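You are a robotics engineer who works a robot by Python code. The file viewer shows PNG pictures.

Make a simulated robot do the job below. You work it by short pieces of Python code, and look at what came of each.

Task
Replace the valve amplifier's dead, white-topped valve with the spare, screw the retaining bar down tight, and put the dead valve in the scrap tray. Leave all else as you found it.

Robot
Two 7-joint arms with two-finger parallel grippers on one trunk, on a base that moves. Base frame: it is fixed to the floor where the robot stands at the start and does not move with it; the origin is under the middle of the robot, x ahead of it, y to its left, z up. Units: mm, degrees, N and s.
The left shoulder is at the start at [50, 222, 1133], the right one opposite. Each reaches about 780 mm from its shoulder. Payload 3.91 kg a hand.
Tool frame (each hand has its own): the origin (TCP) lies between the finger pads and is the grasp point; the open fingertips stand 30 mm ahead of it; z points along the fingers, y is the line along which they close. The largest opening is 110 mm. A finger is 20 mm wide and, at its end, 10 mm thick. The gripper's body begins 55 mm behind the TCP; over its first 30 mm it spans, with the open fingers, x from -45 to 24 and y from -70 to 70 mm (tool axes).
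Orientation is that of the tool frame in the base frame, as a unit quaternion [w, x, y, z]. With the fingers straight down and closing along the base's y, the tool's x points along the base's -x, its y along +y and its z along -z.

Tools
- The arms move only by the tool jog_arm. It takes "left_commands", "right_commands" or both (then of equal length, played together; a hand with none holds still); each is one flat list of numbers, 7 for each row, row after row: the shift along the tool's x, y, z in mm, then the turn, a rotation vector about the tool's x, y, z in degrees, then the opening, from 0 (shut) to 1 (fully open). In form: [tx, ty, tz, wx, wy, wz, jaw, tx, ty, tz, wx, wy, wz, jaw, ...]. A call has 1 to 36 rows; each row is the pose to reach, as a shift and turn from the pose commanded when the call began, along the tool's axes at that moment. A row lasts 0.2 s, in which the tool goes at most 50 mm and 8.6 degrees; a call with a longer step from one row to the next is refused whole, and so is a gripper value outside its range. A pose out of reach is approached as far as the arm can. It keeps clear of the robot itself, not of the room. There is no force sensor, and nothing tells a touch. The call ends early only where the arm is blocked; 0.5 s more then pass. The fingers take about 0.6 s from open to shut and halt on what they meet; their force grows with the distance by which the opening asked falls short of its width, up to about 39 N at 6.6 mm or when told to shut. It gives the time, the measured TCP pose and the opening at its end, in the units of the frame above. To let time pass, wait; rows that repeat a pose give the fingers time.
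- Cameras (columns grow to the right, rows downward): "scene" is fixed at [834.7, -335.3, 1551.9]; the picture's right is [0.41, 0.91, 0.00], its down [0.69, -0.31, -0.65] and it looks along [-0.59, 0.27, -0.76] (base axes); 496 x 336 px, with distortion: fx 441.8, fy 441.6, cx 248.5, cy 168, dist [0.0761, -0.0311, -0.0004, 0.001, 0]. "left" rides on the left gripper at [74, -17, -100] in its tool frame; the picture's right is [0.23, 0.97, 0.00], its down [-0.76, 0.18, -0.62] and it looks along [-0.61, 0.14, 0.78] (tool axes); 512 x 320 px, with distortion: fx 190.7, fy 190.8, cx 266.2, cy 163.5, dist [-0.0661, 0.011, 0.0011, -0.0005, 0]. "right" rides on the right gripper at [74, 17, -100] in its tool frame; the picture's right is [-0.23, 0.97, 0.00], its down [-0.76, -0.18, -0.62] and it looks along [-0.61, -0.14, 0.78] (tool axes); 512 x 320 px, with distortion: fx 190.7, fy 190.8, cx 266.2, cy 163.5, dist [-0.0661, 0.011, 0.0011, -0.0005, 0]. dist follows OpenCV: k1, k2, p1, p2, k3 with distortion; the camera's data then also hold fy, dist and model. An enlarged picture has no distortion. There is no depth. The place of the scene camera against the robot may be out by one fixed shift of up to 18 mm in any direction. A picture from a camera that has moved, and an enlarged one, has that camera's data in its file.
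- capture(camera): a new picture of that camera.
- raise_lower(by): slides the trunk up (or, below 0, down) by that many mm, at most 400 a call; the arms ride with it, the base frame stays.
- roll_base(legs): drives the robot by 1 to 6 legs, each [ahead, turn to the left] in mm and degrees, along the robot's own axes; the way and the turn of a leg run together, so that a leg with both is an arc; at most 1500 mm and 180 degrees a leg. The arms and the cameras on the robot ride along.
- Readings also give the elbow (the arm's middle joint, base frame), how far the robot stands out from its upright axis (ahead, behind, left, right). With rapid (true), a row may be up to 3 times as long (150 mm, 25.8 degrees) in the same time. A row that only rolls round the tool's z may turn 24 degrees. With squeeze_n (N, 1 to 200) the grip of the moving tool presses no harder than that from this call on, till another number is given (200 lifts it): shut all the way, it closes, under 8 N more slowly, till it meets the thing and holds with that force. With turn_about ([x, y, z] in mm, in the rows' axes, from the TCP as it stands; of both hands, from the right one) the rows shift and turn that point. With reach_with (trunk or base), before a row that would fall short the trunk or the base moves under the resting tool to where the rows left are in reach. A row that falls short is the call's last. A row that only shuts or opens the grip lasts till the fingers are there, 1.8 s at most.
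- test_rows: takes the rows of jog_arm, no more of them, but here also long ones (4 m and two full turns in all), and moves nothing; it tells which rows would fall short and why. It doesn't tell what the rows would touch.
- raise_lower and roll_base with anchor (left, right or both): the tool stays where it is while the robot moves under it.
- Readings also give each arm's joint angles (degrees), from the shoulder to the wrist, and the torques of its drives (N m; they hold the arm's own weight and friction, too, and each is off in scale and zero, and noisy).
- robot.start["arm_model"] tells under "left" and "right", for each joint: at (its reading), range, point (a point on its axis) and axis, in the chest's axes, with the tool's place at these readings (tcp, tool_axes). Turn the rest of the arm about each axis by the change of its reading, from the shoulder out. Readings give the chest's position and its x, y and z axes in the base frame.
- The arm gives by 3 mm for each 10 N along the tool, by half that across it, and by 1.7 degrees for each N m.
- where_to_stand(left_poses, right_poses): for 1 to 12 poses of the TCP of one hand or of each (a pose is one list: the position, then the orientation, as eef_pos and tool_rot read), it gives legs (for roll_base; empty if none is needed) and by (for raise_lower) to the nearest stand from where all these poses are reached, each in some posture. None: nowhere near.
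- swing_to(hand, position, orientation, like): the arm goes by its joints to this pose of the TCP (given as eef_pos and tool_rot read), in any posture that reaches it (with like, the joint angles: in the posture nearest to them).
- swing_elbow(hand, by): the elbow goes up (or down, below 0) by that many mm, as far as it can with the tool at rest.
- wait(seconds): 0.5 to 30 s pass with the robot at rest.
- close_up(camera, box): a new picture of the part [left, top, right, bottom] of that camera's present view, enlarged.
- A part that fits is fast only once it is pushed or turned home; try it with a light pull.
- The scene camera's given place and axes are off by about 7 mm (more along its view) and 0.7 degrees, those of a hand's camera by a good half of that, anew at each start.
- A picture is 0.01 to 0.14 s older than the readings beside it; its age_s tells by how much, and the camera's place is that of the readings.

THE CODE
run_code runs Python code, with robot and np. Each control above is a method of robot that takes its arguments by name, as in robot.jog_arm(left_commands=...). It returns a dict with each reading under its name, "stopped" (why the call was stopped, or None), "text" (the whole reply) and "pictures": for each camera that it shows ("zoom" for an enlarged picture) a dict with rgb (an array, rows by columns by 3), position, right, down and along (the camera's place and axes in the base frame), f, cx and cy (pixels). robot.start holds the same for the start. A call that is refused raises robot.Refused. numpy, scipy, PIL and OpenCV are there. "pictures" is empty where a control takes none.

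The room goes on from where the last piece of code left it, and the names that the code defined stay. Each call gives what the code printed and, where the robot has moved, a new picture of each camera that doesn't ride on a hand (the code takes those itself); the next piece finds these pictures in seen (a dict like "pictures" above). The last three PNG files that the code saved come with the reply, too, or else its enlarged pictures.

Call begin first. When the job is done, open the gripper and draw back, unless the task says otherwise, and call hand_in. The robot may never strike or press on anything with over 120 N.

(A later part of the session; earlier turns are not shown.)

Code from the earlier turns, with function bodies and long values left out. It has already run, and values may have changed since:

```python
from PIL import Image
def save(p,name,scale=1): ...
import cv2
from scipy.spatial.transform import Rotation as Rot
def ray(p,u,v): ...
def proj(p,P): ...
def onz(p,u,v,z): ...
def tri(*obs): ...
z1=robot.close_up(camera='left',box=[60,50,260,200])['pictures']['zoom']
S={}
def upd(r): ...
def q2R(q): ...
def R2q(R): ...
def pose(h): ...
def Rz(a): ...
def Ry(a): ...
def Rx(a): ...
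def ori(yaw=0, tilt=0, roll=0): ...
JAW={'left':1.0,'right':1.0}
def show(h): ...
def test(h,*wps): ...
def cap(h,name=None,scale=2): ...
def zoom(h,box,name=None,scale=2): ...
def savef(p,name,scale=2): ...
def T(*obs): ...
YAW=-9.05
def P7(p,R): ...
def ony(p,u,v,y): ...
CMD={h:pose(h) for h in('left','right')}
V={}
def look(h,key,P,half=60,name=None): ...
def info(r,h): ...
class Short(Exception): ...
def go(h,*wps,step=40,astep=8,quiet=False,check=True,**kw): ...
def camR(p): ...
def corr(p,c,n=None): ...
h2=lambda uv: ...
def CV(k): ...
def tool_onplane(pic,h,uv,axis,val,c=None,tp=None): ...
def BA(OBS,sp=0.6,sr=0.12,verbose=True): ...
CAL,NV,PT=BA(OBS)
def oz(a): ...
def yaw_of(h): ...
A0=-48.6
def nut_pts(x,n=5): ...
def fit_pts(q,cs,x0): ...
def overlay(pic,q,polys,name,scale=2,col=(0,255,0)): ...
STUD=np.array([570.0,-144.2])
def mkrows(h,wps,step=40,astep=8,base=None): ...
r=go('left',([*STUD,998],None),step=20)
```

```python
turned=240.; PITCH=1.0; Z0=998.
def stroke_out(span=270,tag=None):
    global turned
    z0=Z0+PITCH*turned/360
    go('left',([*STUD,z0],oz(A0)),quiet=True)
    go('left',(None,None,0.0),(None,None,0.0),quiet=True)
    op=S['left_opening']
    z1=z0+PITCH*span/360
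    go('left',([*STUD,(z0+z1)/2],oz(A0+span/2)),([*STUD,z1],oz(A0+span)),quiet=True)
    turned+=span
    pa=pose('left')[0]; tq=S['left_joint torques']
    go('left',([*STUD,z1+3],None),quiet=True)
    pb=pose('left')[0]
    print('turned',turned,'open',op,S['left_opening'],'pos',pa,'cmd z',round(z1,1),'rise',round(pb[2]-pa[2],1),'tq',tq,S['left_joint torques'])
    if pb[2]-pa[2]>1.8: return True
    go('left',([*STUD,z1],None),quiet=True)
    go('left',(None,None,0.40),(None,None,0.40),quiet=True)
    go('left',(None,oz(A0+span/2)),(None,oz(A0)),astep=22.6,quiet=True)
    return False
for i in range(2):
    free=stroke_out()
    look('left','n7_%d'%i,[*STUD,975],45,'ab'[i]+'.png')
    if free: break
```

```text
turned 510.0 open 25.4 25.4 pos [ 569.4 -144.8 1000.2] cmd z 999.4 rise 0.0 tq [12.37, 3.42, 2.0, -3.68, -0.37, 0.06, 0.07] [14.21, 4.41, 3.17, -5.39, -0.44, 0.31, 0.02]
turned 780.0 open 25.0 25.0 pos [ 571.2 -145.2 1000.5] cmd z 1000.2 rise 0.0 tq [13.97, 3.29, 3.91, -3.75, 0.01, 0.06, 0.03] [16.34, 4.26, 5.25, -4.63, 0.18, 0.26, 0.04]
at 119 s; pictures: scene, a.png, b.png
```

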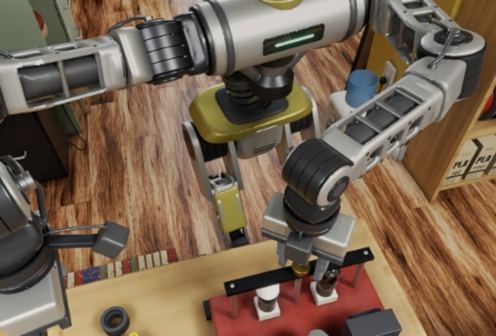

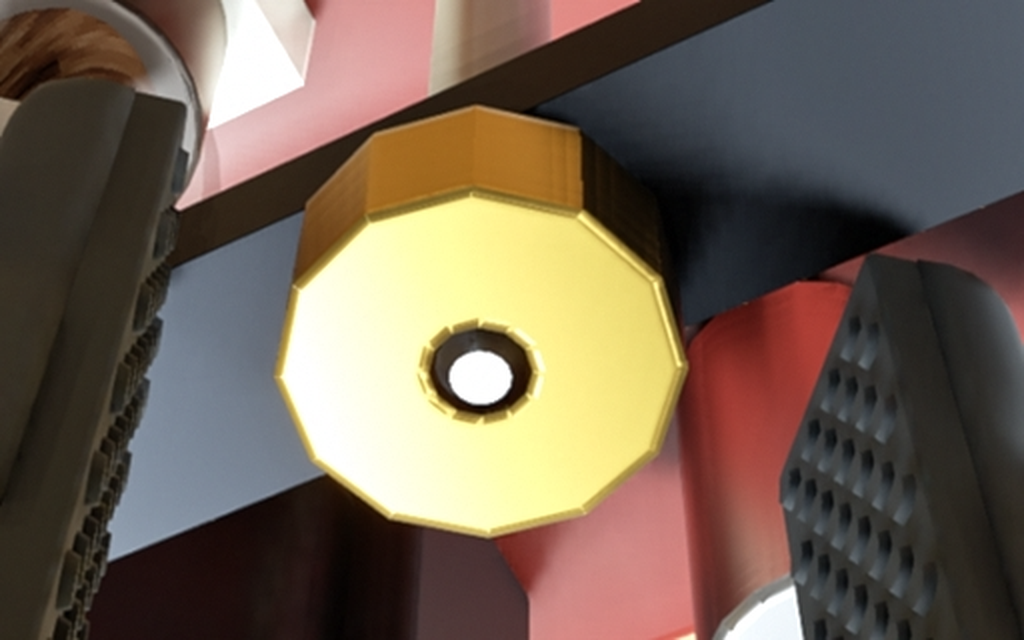

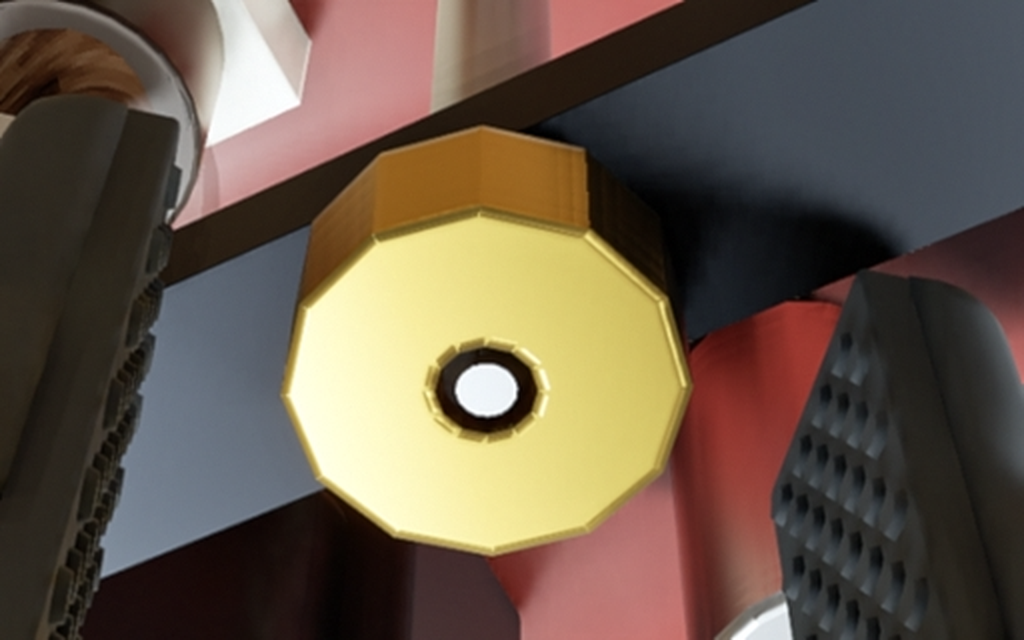

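```python
for i in range(6):
    free=stroke_out()
    if free: break
look('left','n8',[*STUD,975+turned/360],45,'a.png')
```

```text
turned 1050.0 open 25.2 25.2 pos [ 571.8 -144.4 1001.1] cmd z 1000.9 rise 0.0 tq [12.87, 2.13, 2.87, -3.5, 0.2, 0.42, 0.04] [14.52, 3.48, 4.33, -3.61, 0.22, 0.48, 0.08]
turned 1320.0 open 25.4 25.4 pos [ 571.1 -144.1 1001.8] cmd z 1001.7 rise 0.1 tq [12.36, 1.88, 2.61, -2.73, 0.18, 0.27, 0.08] [14.28, 3.4, 4.15, -3.7, 0.15, 0.38, 0.06]
turned 1590.0 open 25.2 25.2 pos [ 569.9 -144.8 1003.2] cmd z 1002.4 rise 2.1 tq [12.11, 2.08, 2.91, -2.8, 0.29, 0.23, 0.07] [12.52, 2.61, 3.45, -3.01, 0.14, 0.16, 0.03]
at 153 s; pictures: scene, a.png
```

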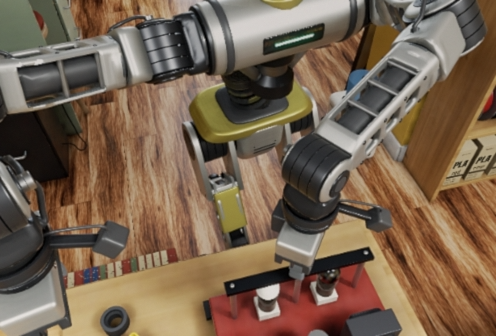

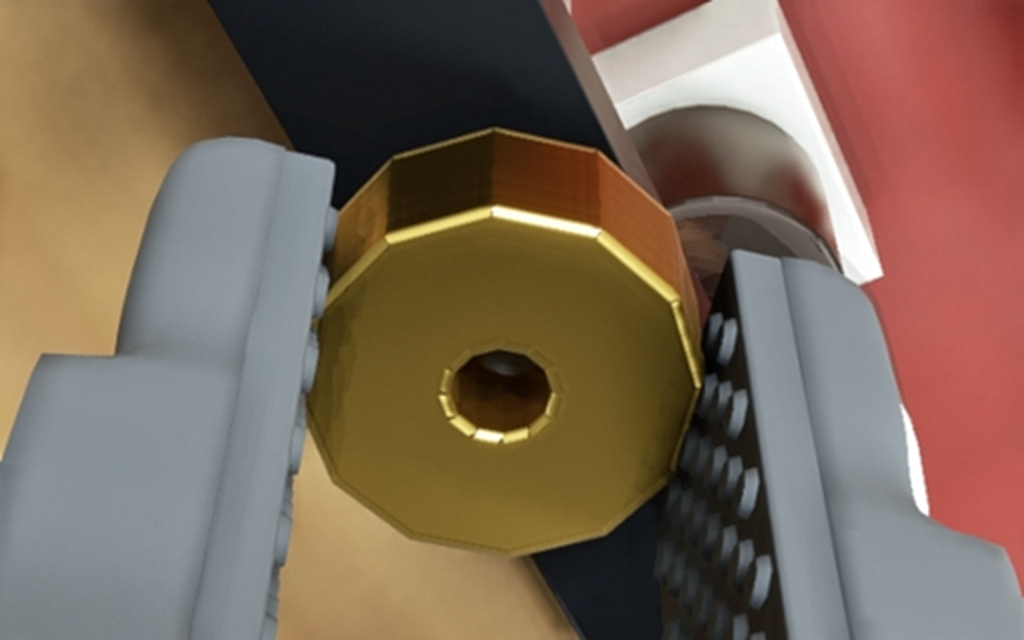

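```python
NUT_A=A0+270; NUT_Z=Z0+turned/360
for dz in (6,9,12,16,25):
    go('left',([*STUD,NUT_Z+dz],None),step=5); print(S['left_joint torques'])
    look('left','nref%d'%dz,[*STUD,975],70,{12:'a.png',25:'b.png'}.get(dz))
```

```text
left pos [ 568.7 -143.5 1010.7] err [-1.3  0.7  2.3] rot err [0.23, -0.28, 0.07] open 25.2 t 153.5
[12.6, 2.39, 3.33, -3.64, 0.01, -0.04, 0.03]
left pos [ 569.9 -144.3 1011.5] err [-0.1 -0.1  0.1] rot err [0.23, -0.28, 0.07] open 25.2 t 154.2
[12.58, 2.2, 3.44, -3.95, -0.08, -0.02, 0.03]
left pos [ 569.7 -143.7 1015. ] err [-0.3  0.5  0.6] rot err [0.23, -0.28, 0.07] open 26.0 t 154.7
[12.35, 2.39, 2.96, -3.94, -0.1, -0.08, 0.01]
left pos [ 569.3 -144.  1019.2] err [-0.7  0.2  0.8] rot err [0.27, -0.39, 0.07] open 0.0 t 155.4
[12.13, 2.72, 3.09, -3.64, -0.04, -0.04, 0.01]
left pos [ 569.  -143.6 1028. ] err [-1.   0.6  0.6] rot err [0.38, -0.35, -0.07] open 0.0 t 156.1
[11.97, 3.15, 3.06, -3.52, -0.08, -0.1, 0.02]
at 156 s; pictures: scene, a.png, b.png
```

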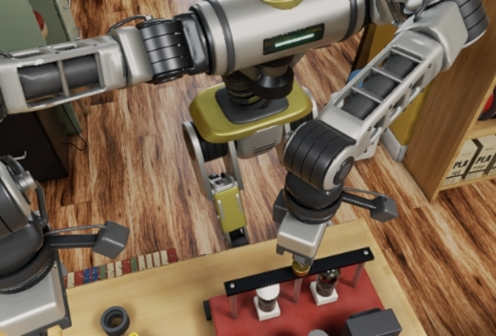

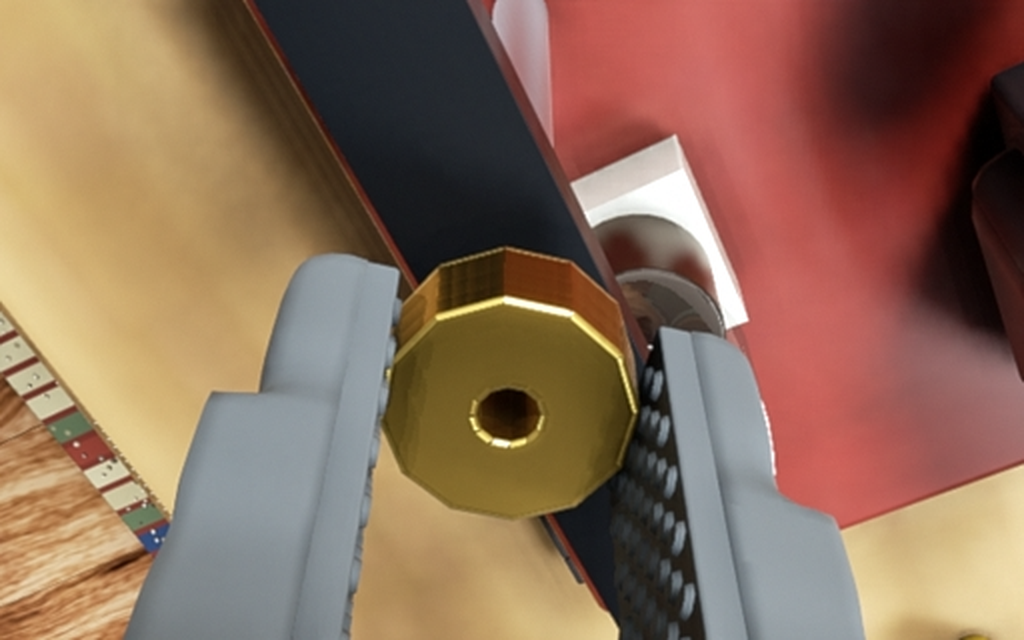

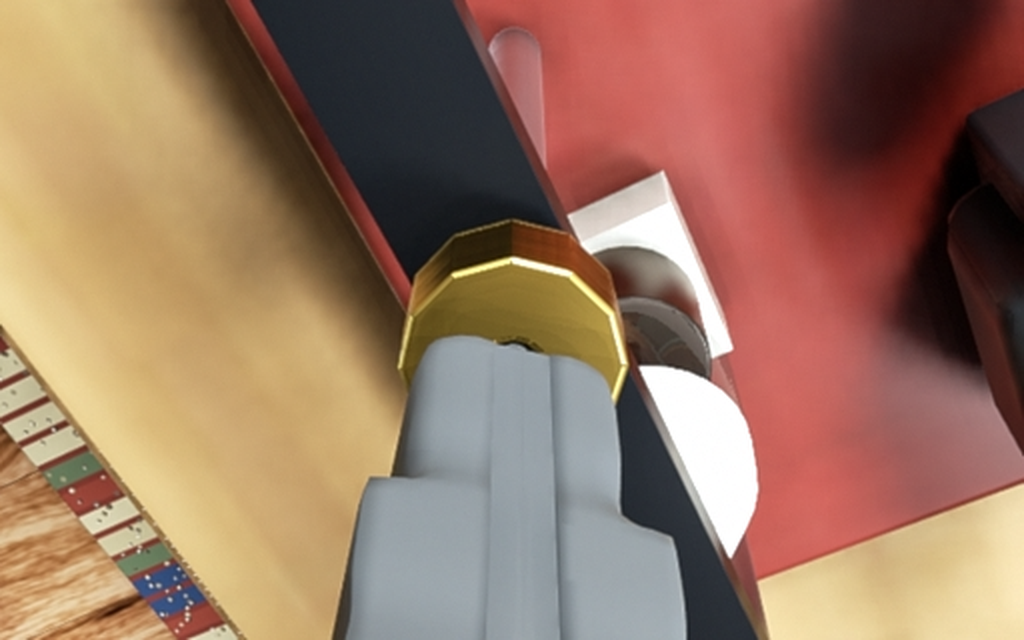

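```python
ims=[V[k]['rgb'].astype(np.uint8) for k in('nref6','nref9','nref12','nref16')]
Image.fromarray(np.vstack([np.hstack(ims[:2]),np.hstack(ims[2:])])).resize((1536,960),Image.LANCZOS).save('a.png')
zoom('scene',[265,235,340,290],'b.png')
print([V[k]['age_s'] for k in('nref6','nref9','nref12','nref16')])
```

```text
[0.108, 0.128, 0.121, 0.117]
at 156 s; pictures: a.png, b.png
```

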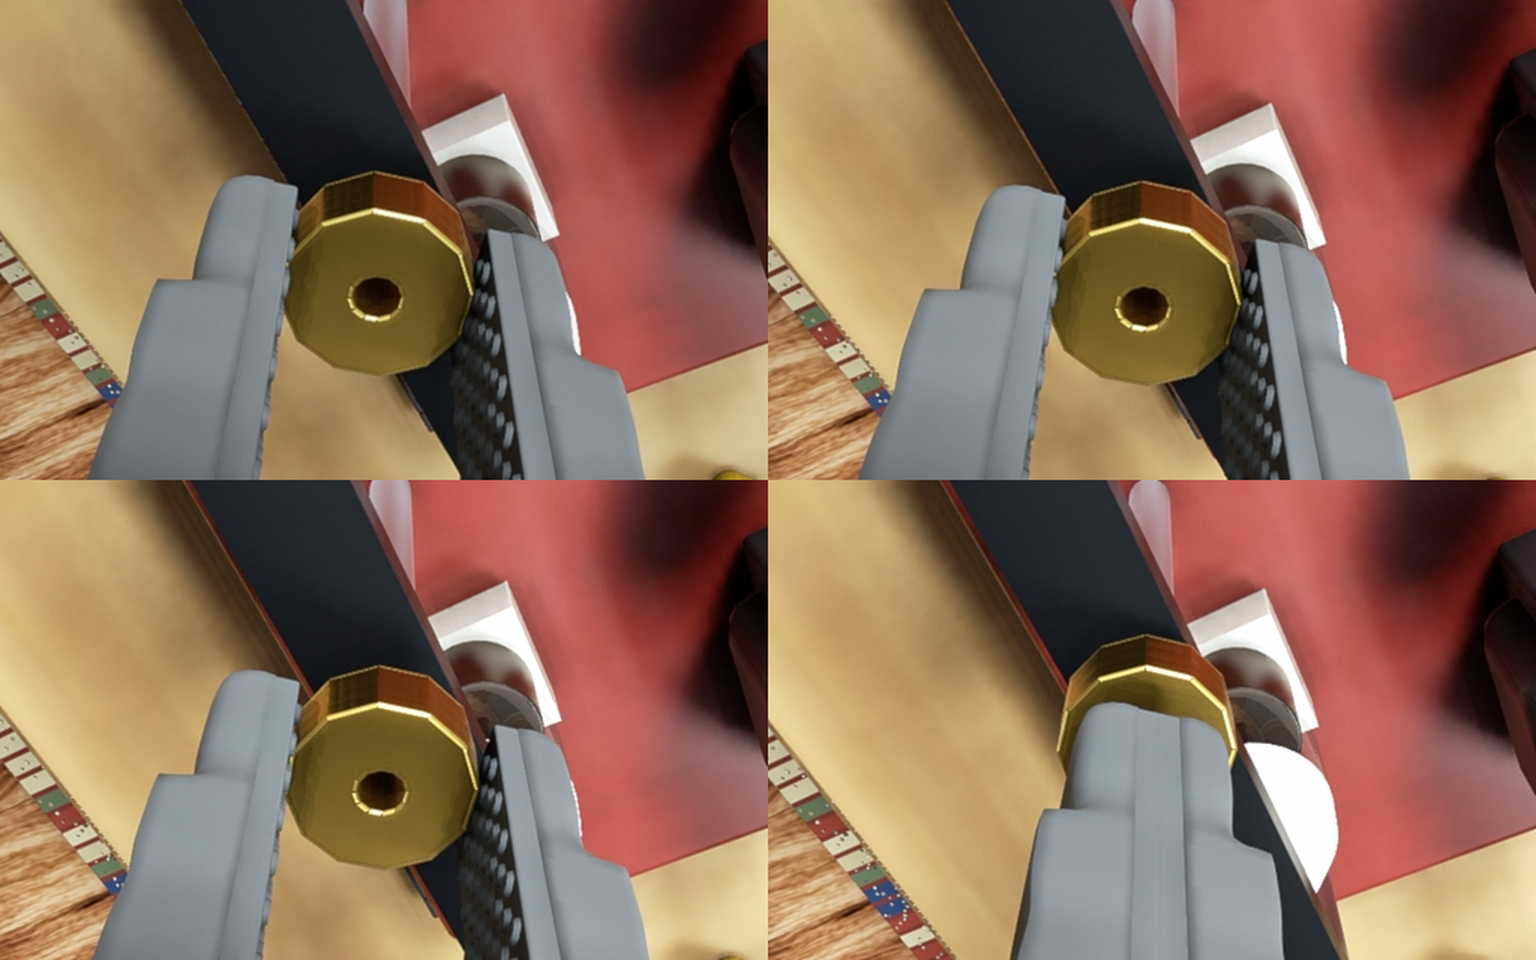

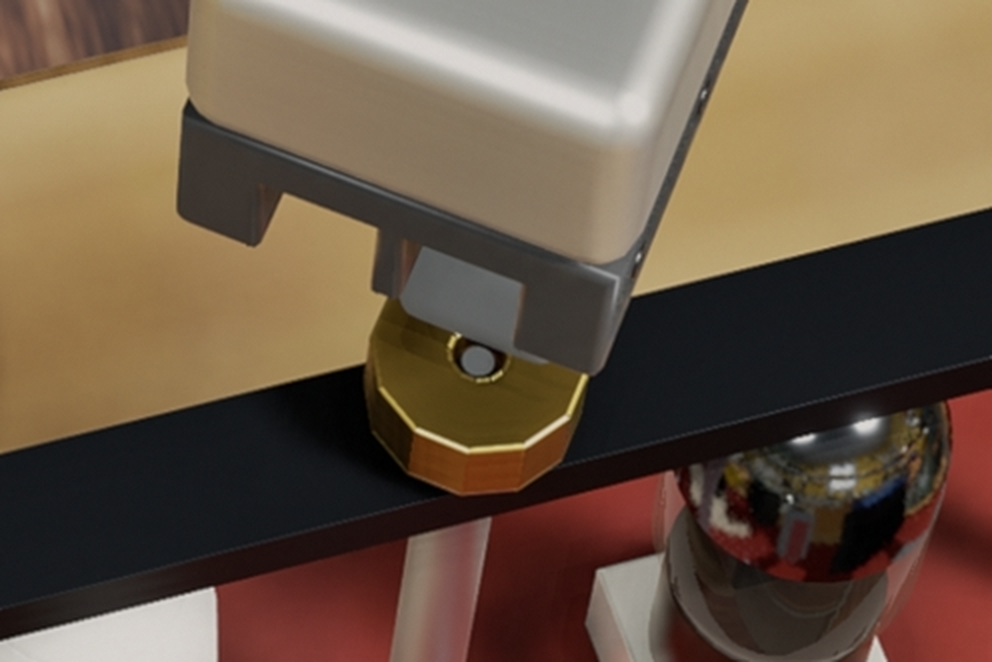

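```python
go('left',(None,None,0.42),(None,None,0.42),(None,None,0.42))
go('left',([*STUD,1028],oz(A0+150)),([*STUD,1028],oz(A0+30)),astep=20)
go('left',([*STUD,1012],None),step=10)
z=look('left','n9',[*STUD,978],45,'a.png')
```

```text
left pos [ 569.3 -143.4 1028.8] err [-0.7  0.8  1.4] rot err [0.38, -0.35, 0.07] open 45.8 t 157.3
left pos [ 568.7 -144.3 1028.3] err [-1.3 -0.1  0.3] rot err [-0.06, -0.34, -0.04] open 45.8 t 160.3
left pos [ 569.1 -144.4 1012.1] err [-0.9 -0.2  0.1] rot err [0.17, -0.38, 0.18] open 45.8 t 161.1
at 161 s; pictures: scene, a.png
```

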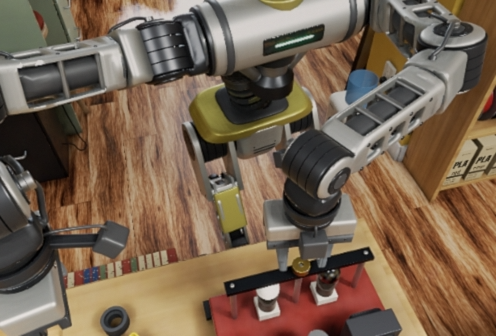

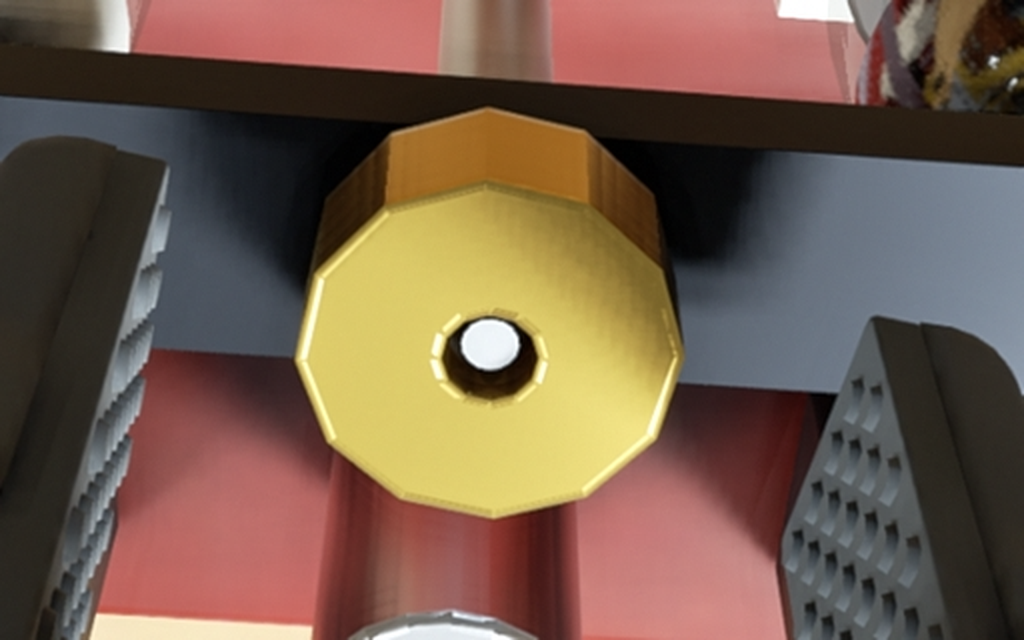

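```python
def nut_in_tool(key,cs,z0=980):
    q=corr(V[key],CAL[V[key]['hand']]); x,e=fit_pts(q,cs,[*STUD,z0,26.4]); p,R=V[key]['tool']
    print(key,'world',np.round(x,2).tolist(),'err',round(e,2),'tool',R.T@(x[:3]-p)); return x
x=nut_in_tool('n9',[(488,182),(588,204),(658,269),(685,355),(656,440),(586,498),(494,519),(402,499),(327,443),(295,360),(316,274),(386,207)])
x=nut_in_tool('n2',[(469,183),(579,205),(657,272),(685,362),(657,449),(582,509),(484,532),(385,512),(307,456),(272,372),(291,284),(364,213)])
x=nut_in_tool('n8',[(493,206),(600,230),(677,296),(703,386),(676,472),(602,533),(509,556),(410,538),(332,481),(386,236)])
x=nut_in_tool('nref12',[(505,296),(575,311),(622,354),(638,411),(620,467),(574,505),(513,519),(452,507),(401,471),(436,314)],992)
q=corr(V['n9'],CAL['left'])
for zz in (963,965,967):
    a=onz(q,*h2((490,129)),zz); b=onz(q,*h2((490,372)),zz); print(zz,(a+b)/2,np.linalg.norm(a-b))
```

```text
n9 world [568.9, -145.14, 980.21, 25.9] err 1.75 tool [ 0.1 -0.9 31.9]
n2 world [568.52, -145.15, 977.19, 26.76] err 1.11 tool [ 0.4 -1.4 20.8]
n8 world [569.47, -144.48, 982.93, 26.89] err 0.91 tool [ 0.3  0.5 22.4]
nref12 world [570.88, -143.45, 991.5, 26.5] err 0.83 tool [ 0.9  0.6 23.5]
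963 [ 570.2 -145.4  963. ] 20.551212769728288
965 [ 569.1 -145.3  965. ] 20.269363819843704
967 [ 568.  -145.2  967. ] 19.98751486995912
at 161 s; pictures: none, as the robot has not moved
```

```python
STUD=np.array([570.0,-144.6])
go('left',([*STUD,996.3],None),step=6); print(S['left_joint torques'])
z=look('left','n10',[*STUD,978],45,'a.png')
go('left',(None,None,0.0),(None,None,0.0),(None,None,0.0),squeeze_n=20)
go('left',([*STUD,997],oz(A0+90)))
go('left',([*STUD,1000],None)); print(S['left_joint torques'])
z=look('left','n11',[*STUD,980],45,'b.png')
```

```text
left pos [ 569.8 -145.   996.5] err [-0.2 -0.4  0.2] rot err [0.17, -0.38, 0.18] open 45.8 t 162.1
[12.13, 0.82, 3.76, -1.28, -0.16, -0.21, 0.07]
left pos [ 569.8 -144.9  996.4] err [-0.2 -0.3  0.1] rot err [0.17, -0.38, 0.18] open 25.6 t 163.6
left pos [ 570.2 -144.6  997.8] err [0.2 0.  0.8] rot err [0.27, -0.39, -0.07] open 25.7 t 165.6
left pos [ 570.3 -144.7  997.8] err [ 0.3 -0.1 -2.2] rot err [0.27, -0.39, -0.07] open 25.6 t 165.9
[15.53, 1.82, 5.78, -2.1, -0.11, -0.2, 0.13]
at 166 s; pictures: scene, a.png, b.png
```

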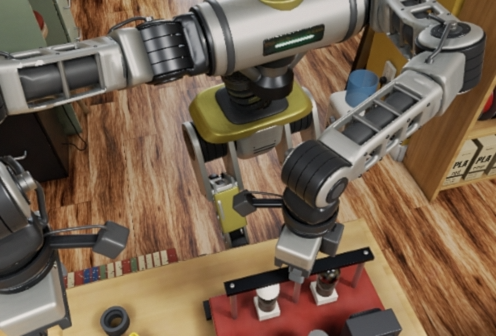

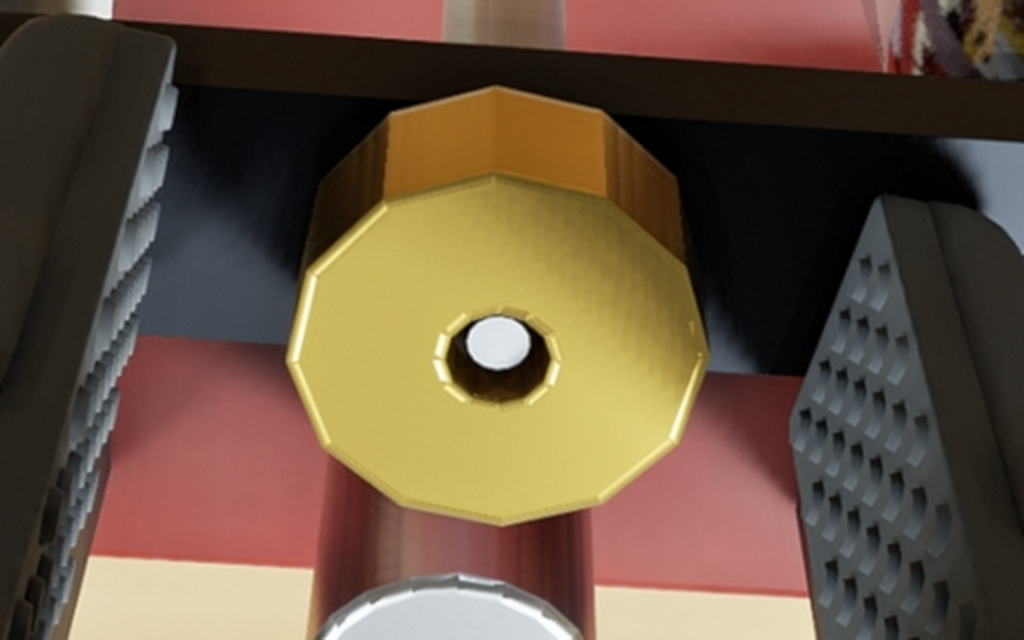

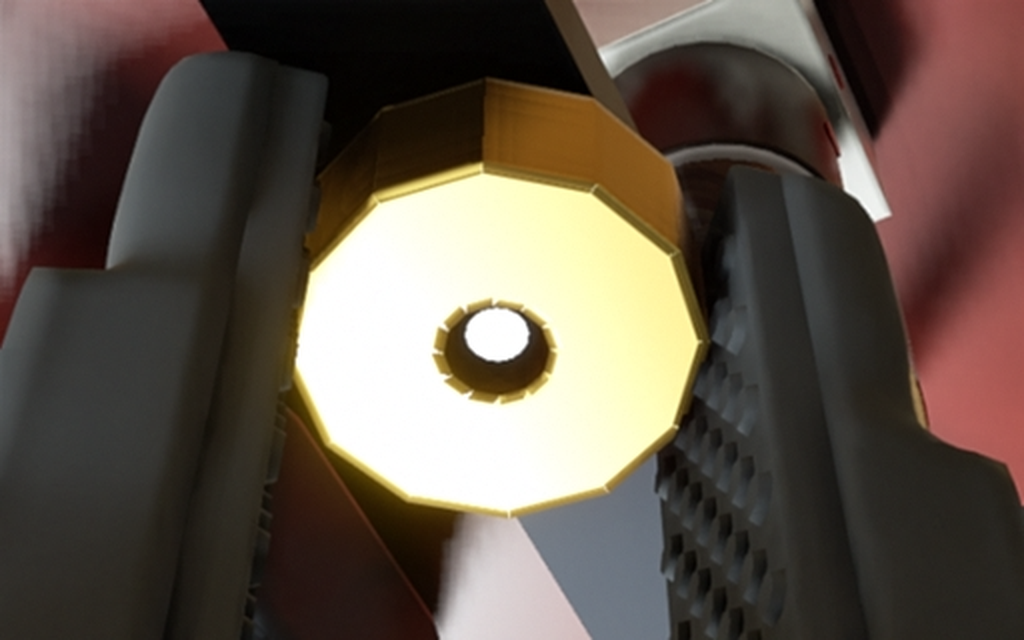

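```python
for a in (135,180,225,270):
    go('left',([*STUD,997.5],None),quiet=True)
    go('left',([*STUD,997.7],oz(A0+a)),quiet=True); pa=pose('left')[0]
    go('left',([*STUD,1000.7],None),quiet=True); pb=pose('left')[0]
    print(a,pa,pb,S['left_opening'],S['left_joint torques'])
    if pb[2]-pa[2]>1.6: break
z=look('left','n12',[*STUD,980],45,'a.png')
```

```text
135 [ 569.5 -144.9  997.8] [ 570.3 -144.2 1001. ] 25.5 [12.67, 0.99, 3.88, -2.3, -0.05, -0.09, -0.04]
at 169 s; pictures: scene, a.png
```

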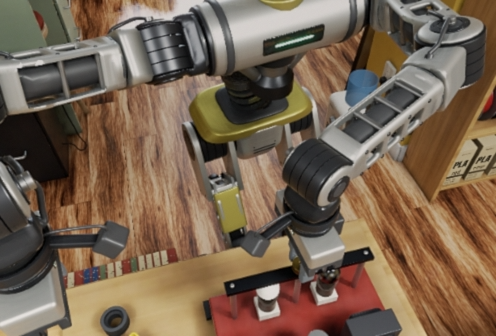

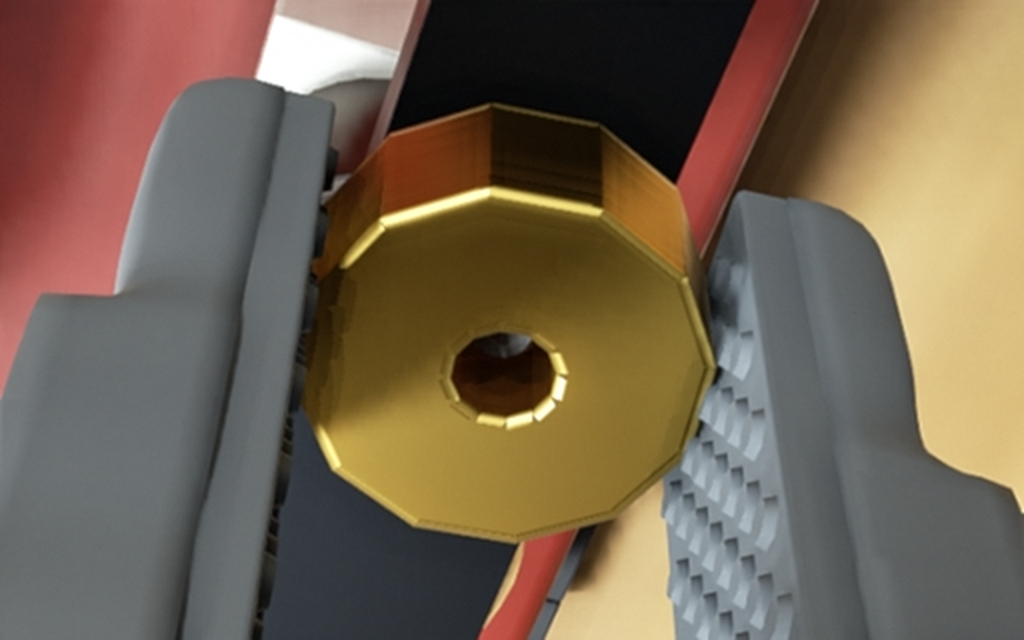

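```python
NUT_A=A0+135
BOXN=[196,90,336,177.5]
def gray(p): return cv2.cvtColor(p['rgb'].astype(np.uint8),cv2.COLOR_RGB2GRAY).astype(np.float32)
def fixed(h,key,box,name=None):
    z=zoom(h,box,name); z['tool']=pose(h); z['hand']=h; V[key]=z; return z
def montage(keys,name,cols=2,scale=1.5):
    ims=[V[k]['rgb'].astype(np.uint8) for k in keys]
    while len(ims)%cols: ims.append(np.zeros_like(ims[0]))
    M=np.vstack([np.hstack(ims[i:i+cols]) for i in range(0,len(ims),cols)])
    Image.fromarray(M).resize((int(M.shape[1]*scale),int(M.shape[0]*scale)),Image.LANCZOS).save(name)
ks=[]
for zz in (1003,1006,1009,1013):
    go('left',([*STUD,zz],None),step=2); 
    fixed('left','nr%d'%zz,BOXN); ks.append('nr%d'%zz)
    if abs(S['left_opening']-25.5)>0.4: break
montage(ks,'a.png')
```

```text
left pos [ 570.  -143.2 1003.5] err [0.  1.4 0.5] rot err [-0.01, -0.16, -0.13] open 25.5 t 169.2
left pos [ 571.2 -143.5 1006.7] err [1.2 1.1 0.7] rot err [-0.01, -0.16, -0.13] open 25.5 t 170.0
left pos [ 570.3 -144.  1008.4] err [ 0.3  0.6 -0.6] rot err [-0.08, -0.08, -0.13] open 25.5 t 170.7
left pos [ 569.6 -144.7 1013.3] err [-0.4 -0.1  0.3] rot err [-0.01, -0.16, -0.13] open 25.5 t 171.4
at 171 s; pictures: scene, a.png
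```

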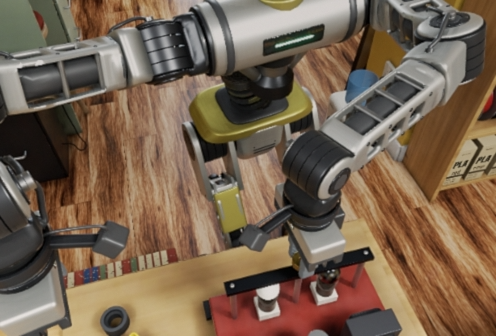

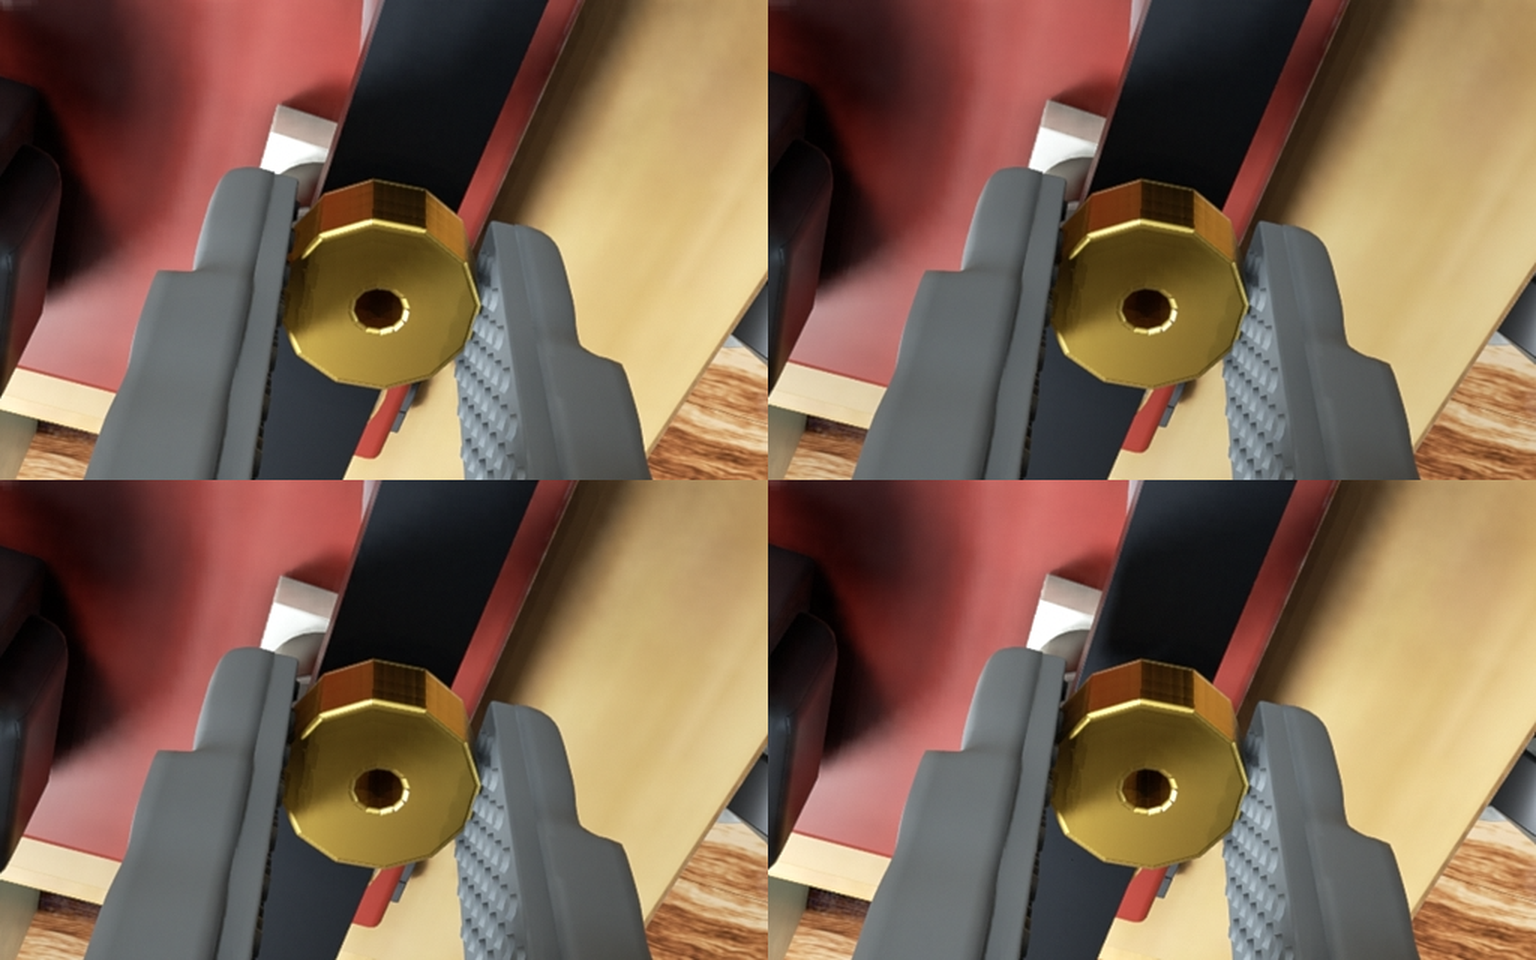

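```python
def shift(a,b,box):
    l,t,r_,b_=box; A=gray(V[a])[t:b_,l:r_]; B=gray(V[b])[t-15:b_+15,l-15:r_+15]
    m=cv2.matchTemplate(B,A,cv2.TM_CCOEFF_NORMED); _,mx,_,(x,y)=cv2.minMaxLoc(m)
    sub=lambda l,c,r:0.5*(l-r)/(l-2*c+r)
    if 0<x<30 and 0<y<30: return round(x-15+sub(*m[y,x-1:x+2]),2),round(y-15+sub(*m[y-1:y+2,x]),2),round(mx,2)
    return x-15,y-15,mx
upd(robot.wait(seconds=20)); fixed('left','nw',BOXN)
print(S['left_opening'],shift('nr1013','nw',(205,135,300,240)),shift('nr1003','nr1013',(205,135,300,240)))
go('left',([*STUD,1040],None),step=10); fixed('left','nr1040',BOXN,'a.png')
```

```text
25.5 (np.float32(0.01), np.float32(-0.0), 1.0) (np.float32(0.0), np.float32(-0.01), 0.99)
left pos [ 569.  -145.  1040.7] err [-1.  -0.4  0.7] rot err [-0.01, -0.16, -0.13] open 25.5 t 192.4
at 192 s; pictures: scene, a.png
```

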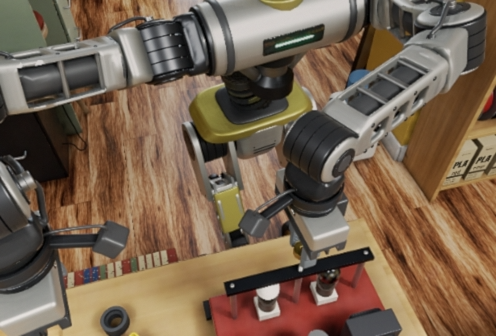

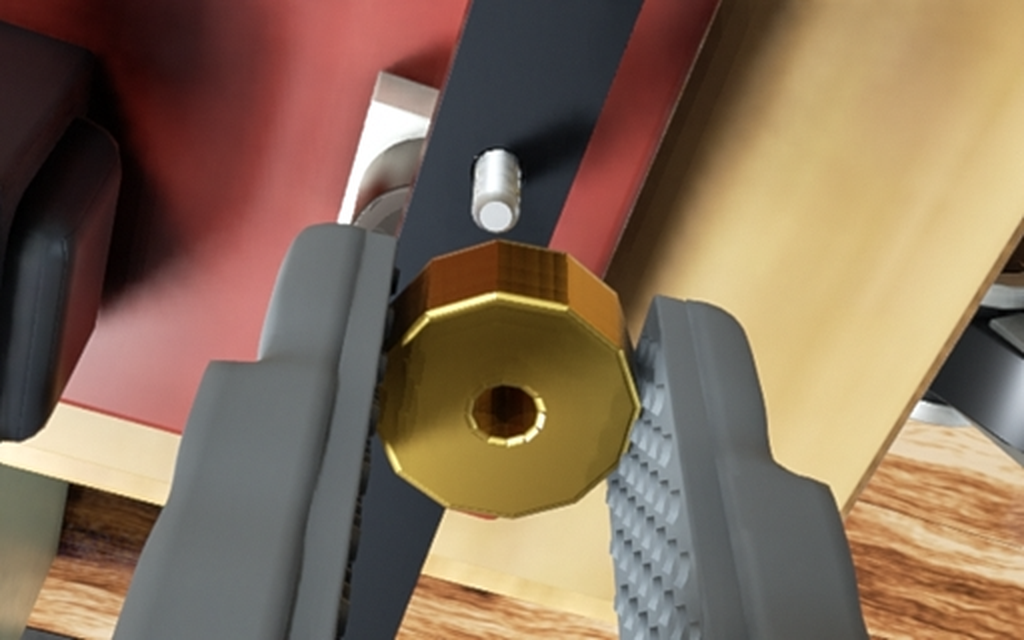

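```python
go('left',([*STUD,1060],None),([480,-30,1040],oz(-9)),step=30,astep=8)
go('left',([480,-10,960],oz(-9)),step=30)
f=cap('left','a.png'); f['tool']=pose('left'); f['hand']='left'; V['tb1']=f
look('left','tb1z',[535,10,810],50,'b.png')
go('left',([470,40,900],oz(-9)),step=30)
look('left','tb2z',[535,10,810],60,'c.png'); print(S['left_opening'])
```

```text
left pos [ 480.6  -30.2 1040.8] err [ 0.6 -0.2  0.8] rot err [-0.25, -0.21, 0.17] open 25.5 t 195.5
left pos [480.6  -9.6 960.2] err [0.6 0.4 0.2] rot err [-0.12, -0.11, -0.18] open 25.5 t 197.2
left pos [469.3  40.  900.7] err [-0.7  0.   0.7] rot err [-0.24, -0.1, -0.18] open 25.5 t 198.3
25.5
at 198 s; pictures: scene, a.png, b.png, c.png
```

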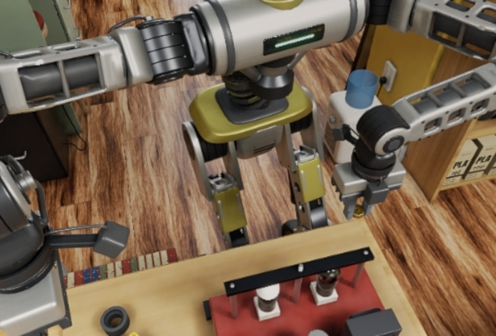

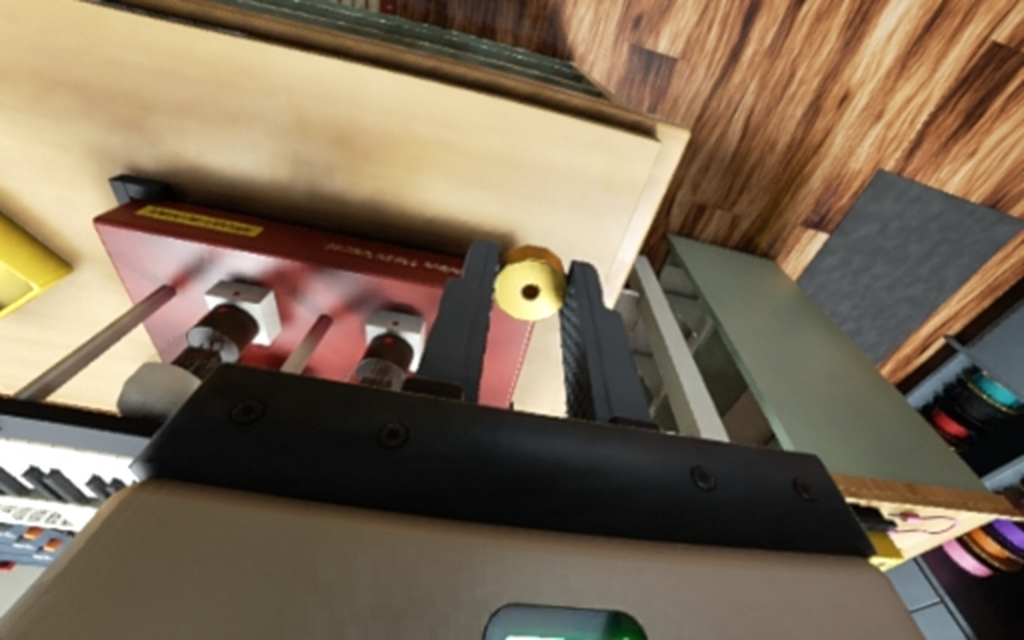

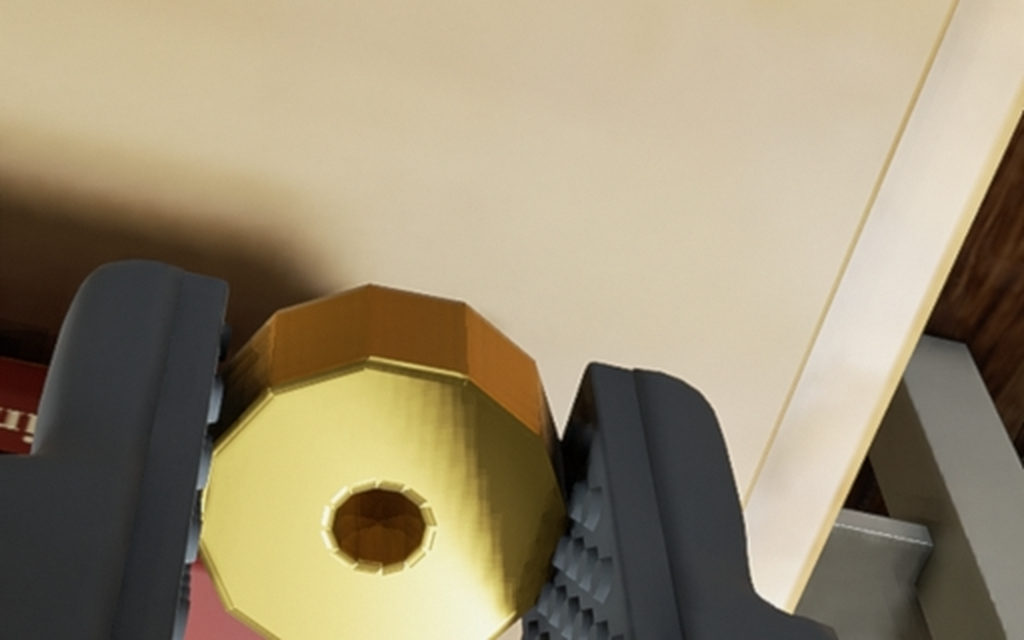

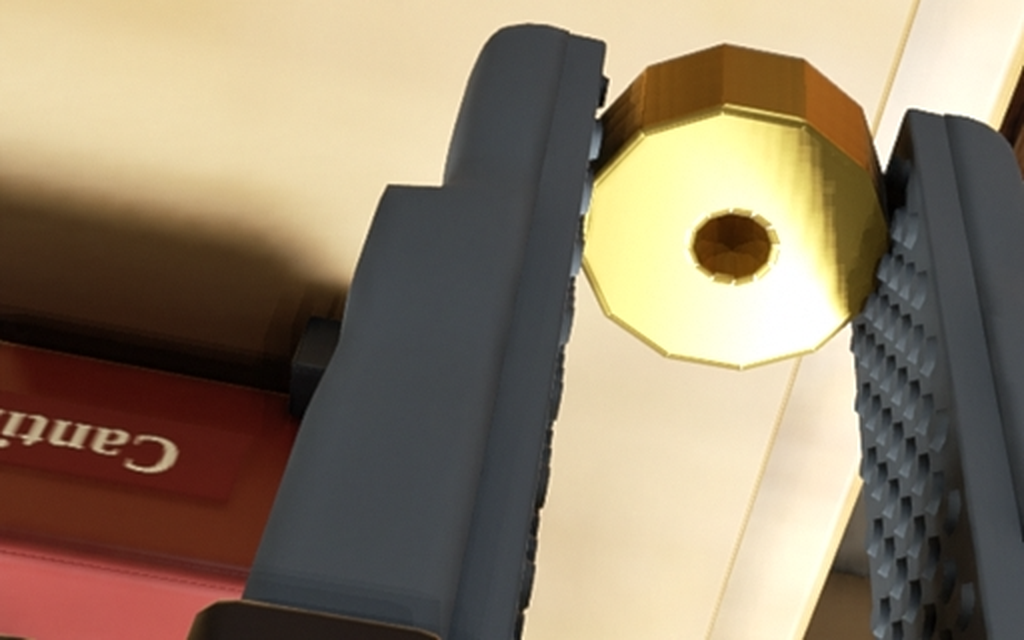

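```python
def TC(*obs):
    return tri(*[(corr(p,CAL[h]),*h2((u,v))) for p,h,u,v in obs])
X,e=TC((V['tb1'],'left',661,141),(z1,'left',952,191)); print(X,e)
look('left','tb3z',X,40,'a.png'); save(V['tb3z_full'],'b.png',2)
```

```text
[453.1  65.1 808.3] [0.1 0.1]
at 198 s; pictures: a.png, b.png
```

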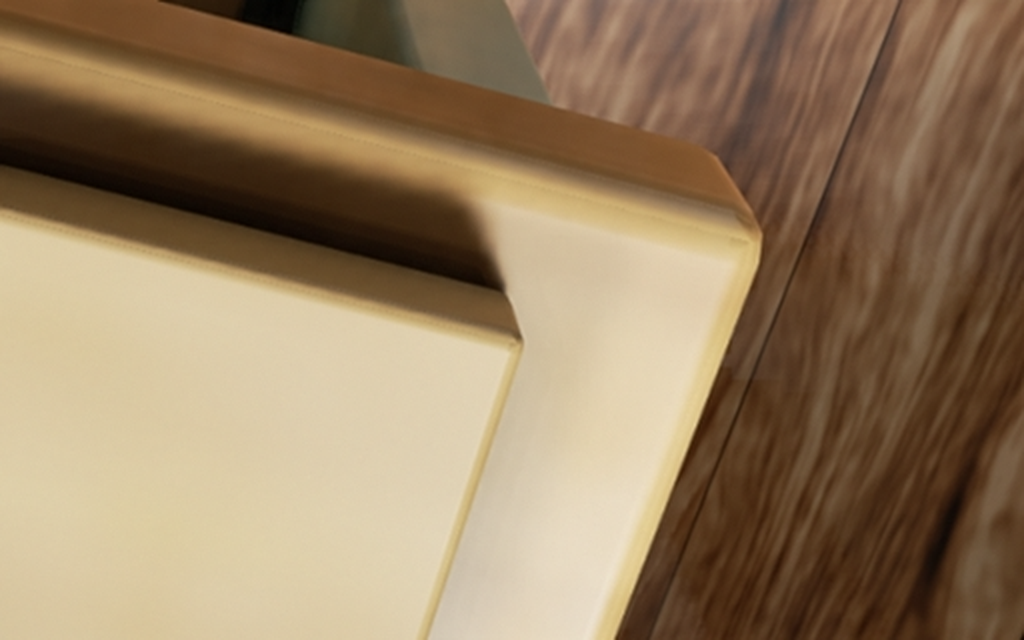

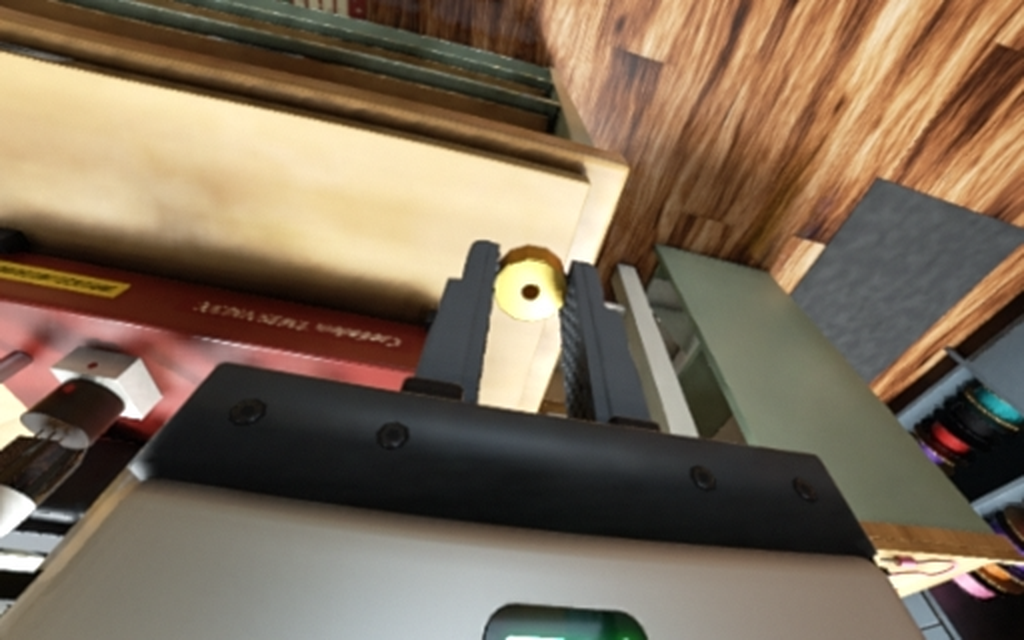

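```python
print(TC((V['tb1'],'left',661,141),(z1,'left',952,191),(V['tb3z'],'left',521,344)))
NP=np.array([485.,-10])
go('left',([*NP,880],oz(-9)),([*NP,848],None),step=20)
for zz in np.arange(844,832,-1.5):
    go('left',([*NP,zz],None),quiet=True); p=pose('left')[0]; print(zz,p,S['left_joint torques'])
    if p[2]-zz>2.0: break
fixed('left','nput',BOXN,'a.png')
```

```text
(array([453.1,  65.5, 807.6]), array([0.2, 0.4, 0.6]))
left pos [485.7 -10.4 847.7] err [ 0.7 -0.4 -0.3] rot err [-0.12, -0.11, -0.18] open 25.5 t 199.7
844.0 [487.2 -11.1 844.4] [11.16, -0.99, 4.73, 0.29, -0.14, -0.23, -0.01]
842.5 [486.4  -9.8 843.3] [11.16, -1.85, 4.61, 0.12, -0.16, -0.24, 0.02]
841.0 [484.4  -9.7 842.4] [11.26, -1.16, 4.53, 0.62, -0.08, -0.2, 0.05]
839.5 [484.4  -9.7 842.3] [10.31, -1.92, 3.94, -0.23, -0.18, -0.17, -0.02]
at 201 s; pictures: scene, a.png
```

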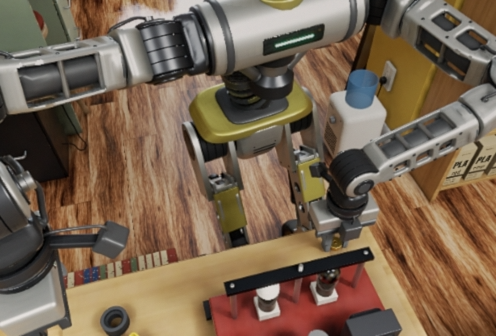

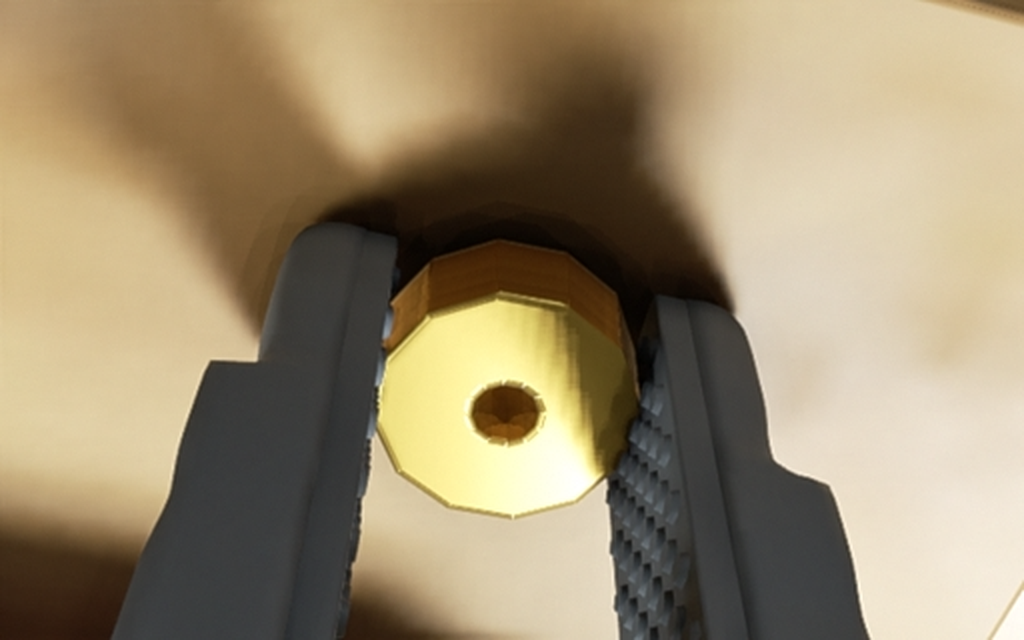

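```python
go('left',([*NP,842.3],None))
go('left',(None,None,0.28),(None,None,0.32),(None,None,0.42),(None,None,0.42))
fixed('left','nput2',BOXN,'a.png')
go('left',([*NP,900],None),([480,-30,1040],None),step=30)
go('left',([540,-110,1070],oz(60)),([*STUD,1050],oz(90+YAW)),step=30)
z=look('left','b1',[*STUD,966],110,'b.png')
```

```text
left pos [484.7  -9.7 844.1] err [-0.3  0.3  1.8] rot err [-0.12, -0.11, -0.18] open 25.5 t 201.9
left pos [484.9  -9.6 844.4] err [-0.1  0.4  2.1] rot err [-0.12, -0.11, -0.18] open 46.6 t 203.5
left pos [ 479.5  -31.4 1044.3] err [-0.5 -1.4  4.3] rot err [-0.24, -0.1, -0.18] open 46.6 t 205.4
left pos [ 569.5 -145.8 1052.5] err [-0.5 -1.2  2.5] rot err [0.38, -0.27, -0.03] open 46.6 t 208.3
at 208 s; pictures: scene, a.png, b.png
```

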